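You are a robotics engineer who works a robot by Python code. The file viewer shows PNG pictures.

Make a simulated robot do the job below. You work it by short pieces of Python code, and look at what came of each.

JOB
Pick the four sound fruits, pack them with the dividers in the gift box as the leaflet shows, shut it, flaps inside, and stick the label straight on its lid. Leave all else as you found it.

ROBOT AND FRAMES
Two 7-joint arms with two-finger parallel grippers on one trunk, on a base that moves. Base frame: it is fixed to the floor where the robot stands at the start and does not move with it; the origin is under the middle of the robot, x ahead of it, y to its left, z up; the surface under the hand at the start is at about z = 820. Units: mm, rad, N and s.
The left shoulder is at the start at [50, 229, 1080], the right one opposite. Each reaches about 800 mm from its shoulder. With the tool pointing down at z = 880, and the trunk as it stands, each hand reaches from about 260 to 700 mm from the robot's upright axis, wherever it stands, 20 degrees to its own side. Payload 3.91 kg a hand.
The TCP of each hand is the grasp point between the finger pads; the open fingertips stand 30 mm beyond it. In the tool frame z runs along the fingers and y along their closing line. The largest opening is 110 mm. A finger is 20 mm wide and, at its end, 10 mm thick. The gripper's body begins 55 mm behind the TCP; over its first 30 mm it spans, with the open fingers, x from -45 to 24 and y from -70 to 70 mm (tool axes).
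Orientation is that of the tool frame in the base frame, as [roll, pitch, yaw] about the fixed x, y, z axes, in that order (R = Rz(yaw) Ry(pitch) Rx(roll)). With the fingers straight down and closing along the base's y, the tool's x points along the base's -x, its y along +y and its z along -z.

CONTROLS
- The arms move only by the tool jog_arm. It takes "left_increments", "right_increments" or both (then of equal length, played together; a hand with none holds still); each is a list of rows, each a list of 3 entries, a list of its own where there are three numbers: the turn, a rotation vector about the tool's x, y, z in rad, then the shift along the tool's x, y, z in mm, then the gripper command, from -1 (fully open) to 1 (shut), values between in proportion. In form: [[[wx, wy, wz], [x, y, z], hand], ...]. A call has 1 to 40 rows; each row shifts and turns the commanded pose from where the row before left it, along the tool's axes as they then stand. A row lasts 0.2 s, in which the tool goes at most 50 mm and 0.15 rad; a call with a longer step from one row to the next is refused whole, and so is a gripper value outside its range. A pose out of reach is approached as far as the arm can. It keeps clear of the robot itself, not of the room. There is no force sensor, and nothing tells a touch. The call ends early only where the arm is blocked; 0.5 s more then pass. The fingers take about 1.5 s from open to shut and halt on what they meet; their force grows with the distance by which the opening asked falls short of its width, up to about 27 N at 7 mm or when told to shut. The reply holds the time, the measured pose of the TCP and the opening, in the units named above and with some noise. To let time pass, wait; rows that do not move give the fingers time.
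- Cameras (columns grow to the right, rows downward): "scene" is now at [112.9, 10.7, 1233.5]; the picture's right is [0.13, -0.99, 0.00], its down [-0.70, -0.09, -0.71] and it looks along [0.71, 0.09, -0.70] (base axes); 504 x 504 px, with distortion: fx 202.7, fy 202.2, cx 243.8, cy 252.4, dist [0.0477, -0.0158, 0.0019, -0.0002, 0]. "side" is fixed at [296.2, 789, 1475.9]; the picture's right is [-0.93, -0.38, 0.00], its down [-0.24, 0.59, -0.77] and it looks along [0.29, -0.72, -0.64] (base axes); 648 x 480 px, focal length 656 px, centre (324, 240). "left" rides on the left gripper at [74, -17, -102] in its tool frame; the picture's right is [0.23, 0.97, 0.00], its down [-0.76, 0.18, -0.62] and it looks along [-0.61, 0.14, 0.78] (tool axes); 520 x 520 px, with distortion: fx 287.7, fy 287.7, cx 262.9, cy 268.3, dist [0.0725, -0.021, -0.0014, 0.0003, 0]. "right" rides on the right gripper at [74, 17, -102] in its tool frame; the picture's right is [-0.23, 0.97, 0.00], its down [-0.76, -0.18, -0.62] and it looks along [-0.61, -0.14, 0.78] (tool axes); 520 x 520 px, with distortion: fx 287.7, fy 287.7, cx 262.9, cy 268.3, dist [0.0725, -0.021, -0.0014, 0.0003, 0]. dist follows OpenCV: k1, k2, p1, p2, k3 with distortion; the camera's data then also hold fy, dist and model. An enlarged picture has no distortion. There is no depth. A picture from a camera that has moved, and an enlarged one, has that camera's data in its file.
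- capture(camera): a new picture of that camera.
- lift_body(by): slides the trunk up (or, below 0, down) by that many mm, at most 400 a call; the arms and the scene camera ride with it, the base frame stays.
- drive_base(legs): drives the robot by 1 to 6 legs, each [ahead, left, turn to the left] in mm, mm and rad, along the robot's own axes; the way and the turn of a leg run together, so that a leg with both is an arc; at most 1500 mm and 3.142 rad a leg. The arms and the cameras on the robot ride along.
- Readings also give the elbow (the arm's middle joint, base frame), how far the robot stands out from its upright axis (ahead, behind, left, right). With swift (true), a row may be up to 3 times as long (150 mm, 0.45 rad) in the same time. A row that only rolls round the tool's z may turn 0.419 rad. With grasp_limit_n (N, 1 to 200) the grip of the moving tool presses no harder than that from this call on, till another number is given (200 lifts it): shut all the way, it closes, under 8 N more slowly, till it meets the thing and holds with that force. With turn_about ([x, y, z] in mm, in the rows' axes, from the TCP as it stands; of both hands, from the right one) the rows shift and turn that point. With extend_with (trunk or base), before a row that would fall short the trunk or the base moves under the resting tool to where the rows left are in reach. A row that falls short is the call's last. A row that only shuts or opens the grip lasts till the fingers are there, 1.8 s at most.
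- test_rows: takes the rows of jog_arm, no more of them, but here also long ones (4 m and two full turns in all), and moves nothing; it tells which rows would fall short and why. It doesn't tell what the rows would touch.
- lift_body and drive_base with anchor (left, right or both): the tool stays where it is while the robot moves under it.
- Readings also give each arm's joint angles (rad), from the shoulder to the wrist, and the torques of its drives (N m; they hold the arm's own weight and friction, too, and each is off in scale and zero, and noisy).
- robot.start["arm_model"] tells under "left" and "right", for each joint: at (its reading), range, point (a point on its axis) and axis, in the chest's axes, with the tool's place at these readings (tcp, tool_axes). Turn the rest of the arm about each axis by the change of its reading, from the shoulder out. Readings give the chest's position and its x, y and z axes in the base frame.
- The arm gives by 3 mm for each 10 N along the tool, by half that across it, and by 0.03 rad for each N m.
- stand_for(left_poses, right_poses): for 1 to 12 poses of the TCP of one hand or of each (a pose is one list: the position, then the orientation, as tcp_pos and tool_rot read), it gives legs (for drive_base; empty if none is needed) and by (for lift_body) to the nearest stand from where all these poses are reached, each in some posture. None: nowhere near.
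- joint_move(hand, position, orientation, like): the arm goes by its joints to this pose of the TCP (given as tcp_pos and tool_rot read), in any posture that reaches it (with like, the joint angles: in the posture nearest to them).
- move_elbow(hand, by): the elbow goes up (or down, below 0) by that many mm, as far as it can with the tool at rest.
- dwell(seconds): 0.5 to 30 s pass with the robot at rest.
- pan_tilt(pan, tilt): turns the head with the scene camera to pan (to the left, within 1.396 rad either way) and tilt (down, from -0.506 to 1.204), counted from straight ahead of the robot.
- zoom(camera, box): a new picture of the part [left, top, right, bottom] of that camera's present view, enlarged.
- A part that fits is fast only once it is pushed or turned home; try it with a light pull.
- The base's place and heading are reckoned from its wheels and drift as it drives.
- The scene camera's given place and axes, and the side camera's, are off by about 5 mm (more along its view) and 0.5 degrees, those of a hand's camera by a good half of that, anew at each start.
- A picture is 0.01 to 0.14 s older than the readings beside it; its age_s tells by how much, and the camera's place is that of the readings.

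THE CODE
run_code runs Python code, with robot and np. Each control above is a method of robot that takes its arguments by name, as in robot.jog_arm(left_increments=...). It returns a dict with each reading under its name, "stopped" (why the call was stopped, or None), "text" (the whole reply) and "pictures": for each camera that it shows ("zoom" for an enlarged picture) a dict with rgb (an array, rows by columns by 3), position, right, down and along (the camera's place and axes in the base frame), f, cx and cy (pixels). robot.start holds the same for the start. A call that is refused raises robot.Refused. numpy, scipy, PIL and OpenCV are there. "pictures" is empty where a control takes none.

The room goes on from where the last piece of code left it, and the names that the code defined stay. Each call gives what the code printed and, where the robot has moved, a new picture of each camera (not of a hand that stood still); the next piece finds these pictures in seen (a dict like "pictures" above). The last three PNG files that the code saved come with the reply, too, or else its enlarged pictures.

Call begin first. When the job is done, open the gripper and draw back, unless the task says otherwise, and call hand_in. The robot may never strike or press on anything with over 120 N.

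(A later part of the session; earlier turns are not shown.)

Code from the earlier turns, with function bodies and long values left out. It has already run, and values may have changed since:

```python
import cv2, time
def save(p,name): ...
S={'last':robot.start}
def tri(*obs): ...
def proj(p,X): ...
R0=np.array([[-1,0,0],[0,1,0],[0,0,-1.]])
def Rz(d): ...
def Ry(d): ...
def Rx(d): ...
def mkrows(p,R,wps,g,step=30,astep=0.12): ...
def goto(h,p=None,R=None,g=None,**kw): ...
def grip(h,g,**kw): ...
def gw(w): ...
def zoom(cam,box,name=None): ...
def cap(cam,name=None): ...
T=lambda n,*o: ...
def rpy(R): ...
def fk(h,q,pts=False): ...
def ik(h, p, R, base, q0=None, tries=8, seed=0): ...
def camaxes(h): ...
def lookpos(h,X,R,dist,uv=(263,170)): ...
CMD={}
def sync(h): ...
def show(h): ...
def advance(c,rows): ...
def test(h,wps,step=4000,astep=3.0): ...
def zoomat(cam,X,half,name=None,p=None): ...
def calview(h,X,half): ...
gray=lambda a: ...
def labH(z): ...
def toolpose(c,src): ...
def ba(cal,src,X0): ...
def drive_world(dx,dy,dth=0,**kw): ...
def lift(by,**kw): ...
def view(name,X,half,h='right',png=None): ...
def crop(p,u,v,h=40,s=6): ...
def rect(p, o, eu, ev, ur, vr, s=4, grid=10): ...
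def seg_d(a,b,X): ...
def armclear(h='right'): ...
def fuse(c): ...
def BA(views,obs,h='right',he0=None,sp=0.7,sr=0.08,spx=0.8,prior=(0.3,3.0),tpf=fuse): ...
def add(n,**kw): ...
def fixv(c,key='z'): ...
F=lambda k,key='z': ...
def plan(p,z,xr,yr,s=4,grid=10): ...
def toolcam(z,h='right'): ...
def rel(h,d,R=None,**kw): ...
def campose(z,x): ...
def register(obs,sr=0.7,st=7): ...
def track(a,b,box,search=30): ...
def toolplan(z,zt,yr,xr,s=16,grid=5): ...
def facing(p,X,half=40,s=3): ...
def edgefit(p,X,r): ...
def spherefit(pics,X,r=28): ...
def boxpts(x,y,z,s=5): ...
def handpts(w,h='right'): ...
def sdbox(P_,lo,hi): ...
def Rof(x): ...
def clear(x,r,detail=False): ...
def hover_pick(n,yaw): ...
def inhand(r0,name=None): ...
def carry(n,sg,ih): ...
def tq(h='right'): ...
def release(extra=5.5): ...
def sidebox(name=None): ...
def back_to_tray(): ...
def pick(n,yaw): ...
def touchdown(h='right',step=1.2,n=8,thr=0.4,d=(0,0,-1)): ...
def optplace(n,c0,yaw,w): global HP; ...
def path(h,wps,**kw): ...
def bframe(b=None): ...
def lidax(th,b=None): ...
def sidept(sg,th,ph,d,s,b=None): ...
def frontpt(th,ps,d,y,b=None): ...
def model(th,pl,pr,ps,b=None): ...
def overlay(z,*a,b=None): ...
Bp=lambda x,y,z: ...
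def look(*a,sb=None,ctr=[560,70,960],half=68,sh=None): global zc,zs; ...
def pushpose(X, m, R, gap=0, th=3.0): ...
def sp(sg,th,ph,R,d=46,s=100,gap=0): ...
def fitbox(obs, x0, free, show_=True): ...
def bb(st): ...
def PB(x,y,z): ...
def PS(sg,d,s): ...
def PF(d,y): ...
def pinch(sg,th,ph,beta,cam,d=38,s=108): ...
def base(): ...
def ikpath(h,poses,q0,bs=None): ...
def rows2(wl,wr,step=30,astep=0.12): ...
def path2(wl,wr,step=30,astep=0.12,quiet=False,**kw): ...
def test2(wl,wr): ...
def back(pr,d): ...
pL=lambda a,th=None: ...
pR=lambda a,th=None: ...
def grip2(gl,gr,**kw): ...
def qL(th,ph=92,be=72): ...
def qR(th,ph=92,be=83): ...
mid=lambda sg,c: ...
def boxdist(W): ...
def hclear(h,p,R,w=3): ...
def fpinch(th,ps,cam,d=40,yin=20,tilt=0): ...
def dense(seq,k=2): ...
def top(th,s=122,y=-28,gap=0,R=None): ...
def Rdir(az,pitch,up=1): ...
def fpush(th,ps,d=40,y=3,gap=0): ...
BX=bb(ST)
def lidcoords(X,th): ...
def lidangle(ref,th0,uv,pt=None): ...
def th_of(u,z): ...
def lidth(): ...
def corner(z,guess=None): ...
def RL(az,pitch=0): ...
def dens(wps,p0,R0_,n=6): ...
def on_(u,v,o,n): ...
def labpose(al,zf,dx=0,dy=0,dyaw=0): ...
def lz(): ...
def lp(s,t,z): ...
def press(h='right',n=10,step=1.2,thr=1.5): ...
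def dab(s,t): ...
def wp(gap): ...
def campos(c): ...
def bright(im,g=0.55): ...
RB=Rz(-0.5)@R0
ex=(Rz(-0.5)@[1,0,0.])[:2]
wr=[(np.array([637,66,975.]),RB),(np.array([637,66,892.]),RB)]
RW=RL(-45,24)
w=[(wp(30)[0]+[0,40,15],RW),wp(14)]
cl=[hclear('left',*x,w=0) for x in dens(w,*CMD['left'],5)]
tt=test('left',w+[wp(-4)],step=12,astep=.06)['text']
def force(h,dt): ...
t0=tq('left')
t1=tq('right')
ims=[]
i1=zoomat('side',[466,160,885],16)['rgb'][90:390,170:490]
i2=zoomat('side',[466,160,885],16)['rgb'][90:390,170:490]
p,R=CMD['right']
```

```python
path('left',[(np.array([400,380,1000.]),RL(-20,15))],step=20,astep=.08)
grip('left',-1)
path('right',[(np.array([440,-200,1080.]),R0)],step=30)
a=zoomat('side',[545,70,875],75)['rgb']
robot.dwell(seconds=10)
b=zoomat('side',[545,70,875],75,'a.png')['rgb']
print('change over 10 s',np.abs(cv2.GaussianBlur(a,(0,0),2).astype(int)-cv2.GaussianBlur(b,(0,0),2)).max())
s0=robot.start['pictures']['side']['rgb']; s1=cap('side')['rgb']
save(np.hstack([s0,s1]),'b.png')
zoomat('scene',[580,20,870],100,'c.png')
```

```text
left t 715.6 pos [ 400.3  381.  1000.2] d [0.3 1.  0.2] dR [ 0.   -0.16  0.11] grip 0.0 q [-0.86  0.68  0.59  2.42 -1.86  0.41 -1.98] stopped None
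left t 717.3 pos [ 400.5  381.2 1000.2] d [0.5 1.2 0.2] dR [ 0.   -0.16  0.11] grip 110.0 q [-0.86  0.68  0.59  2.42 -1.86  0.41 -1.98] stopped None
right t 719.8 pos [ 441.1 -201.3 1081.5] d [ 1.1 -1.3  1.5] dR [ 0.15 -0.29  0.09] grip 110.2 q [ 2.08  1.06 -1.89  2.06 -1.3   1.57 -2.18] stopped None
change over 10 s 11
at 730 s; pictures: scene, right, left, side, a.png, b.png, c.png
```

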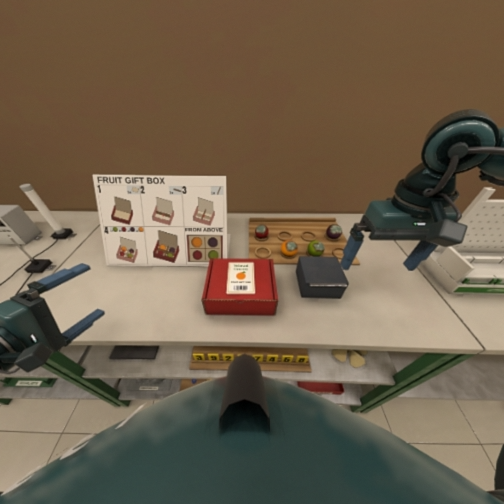

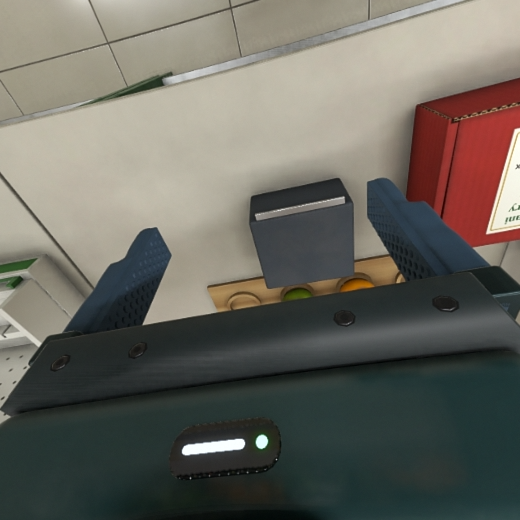

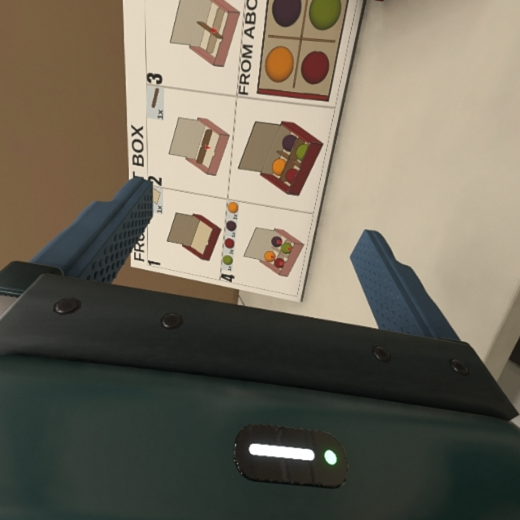

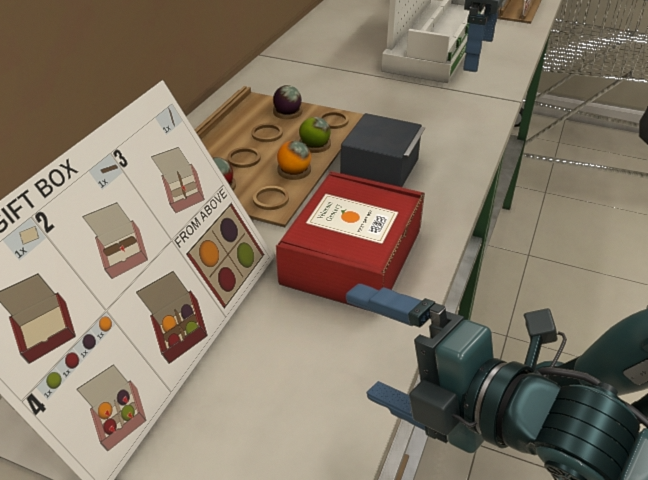

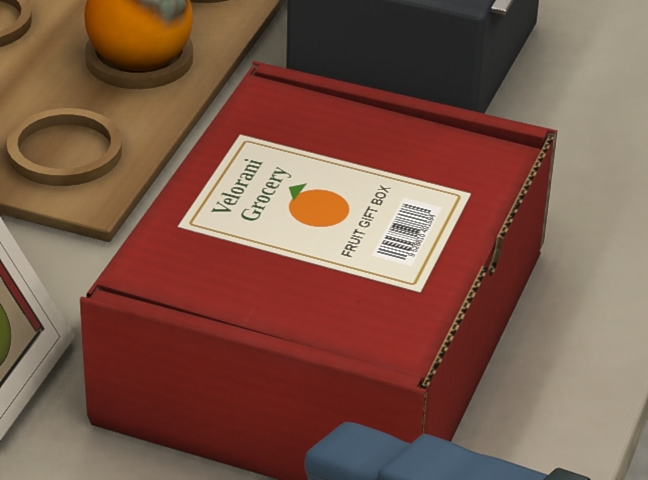

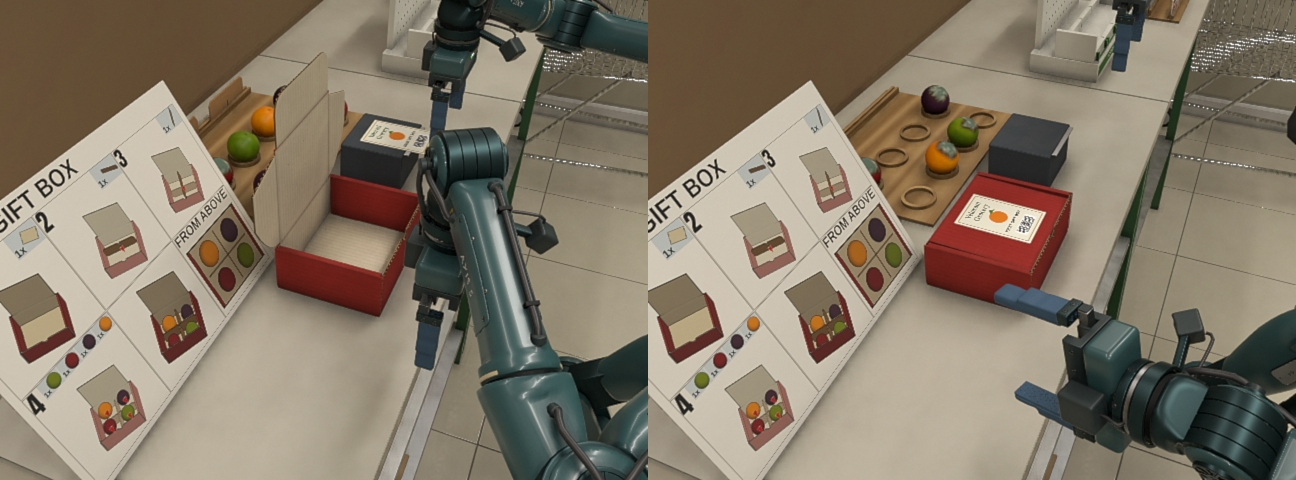

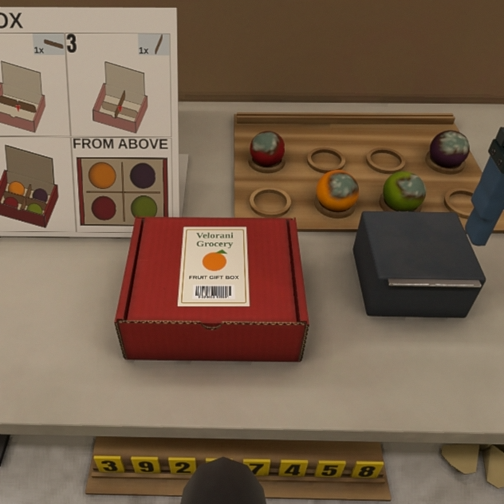

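Request:
hand_in()

```text
Handed in.
```

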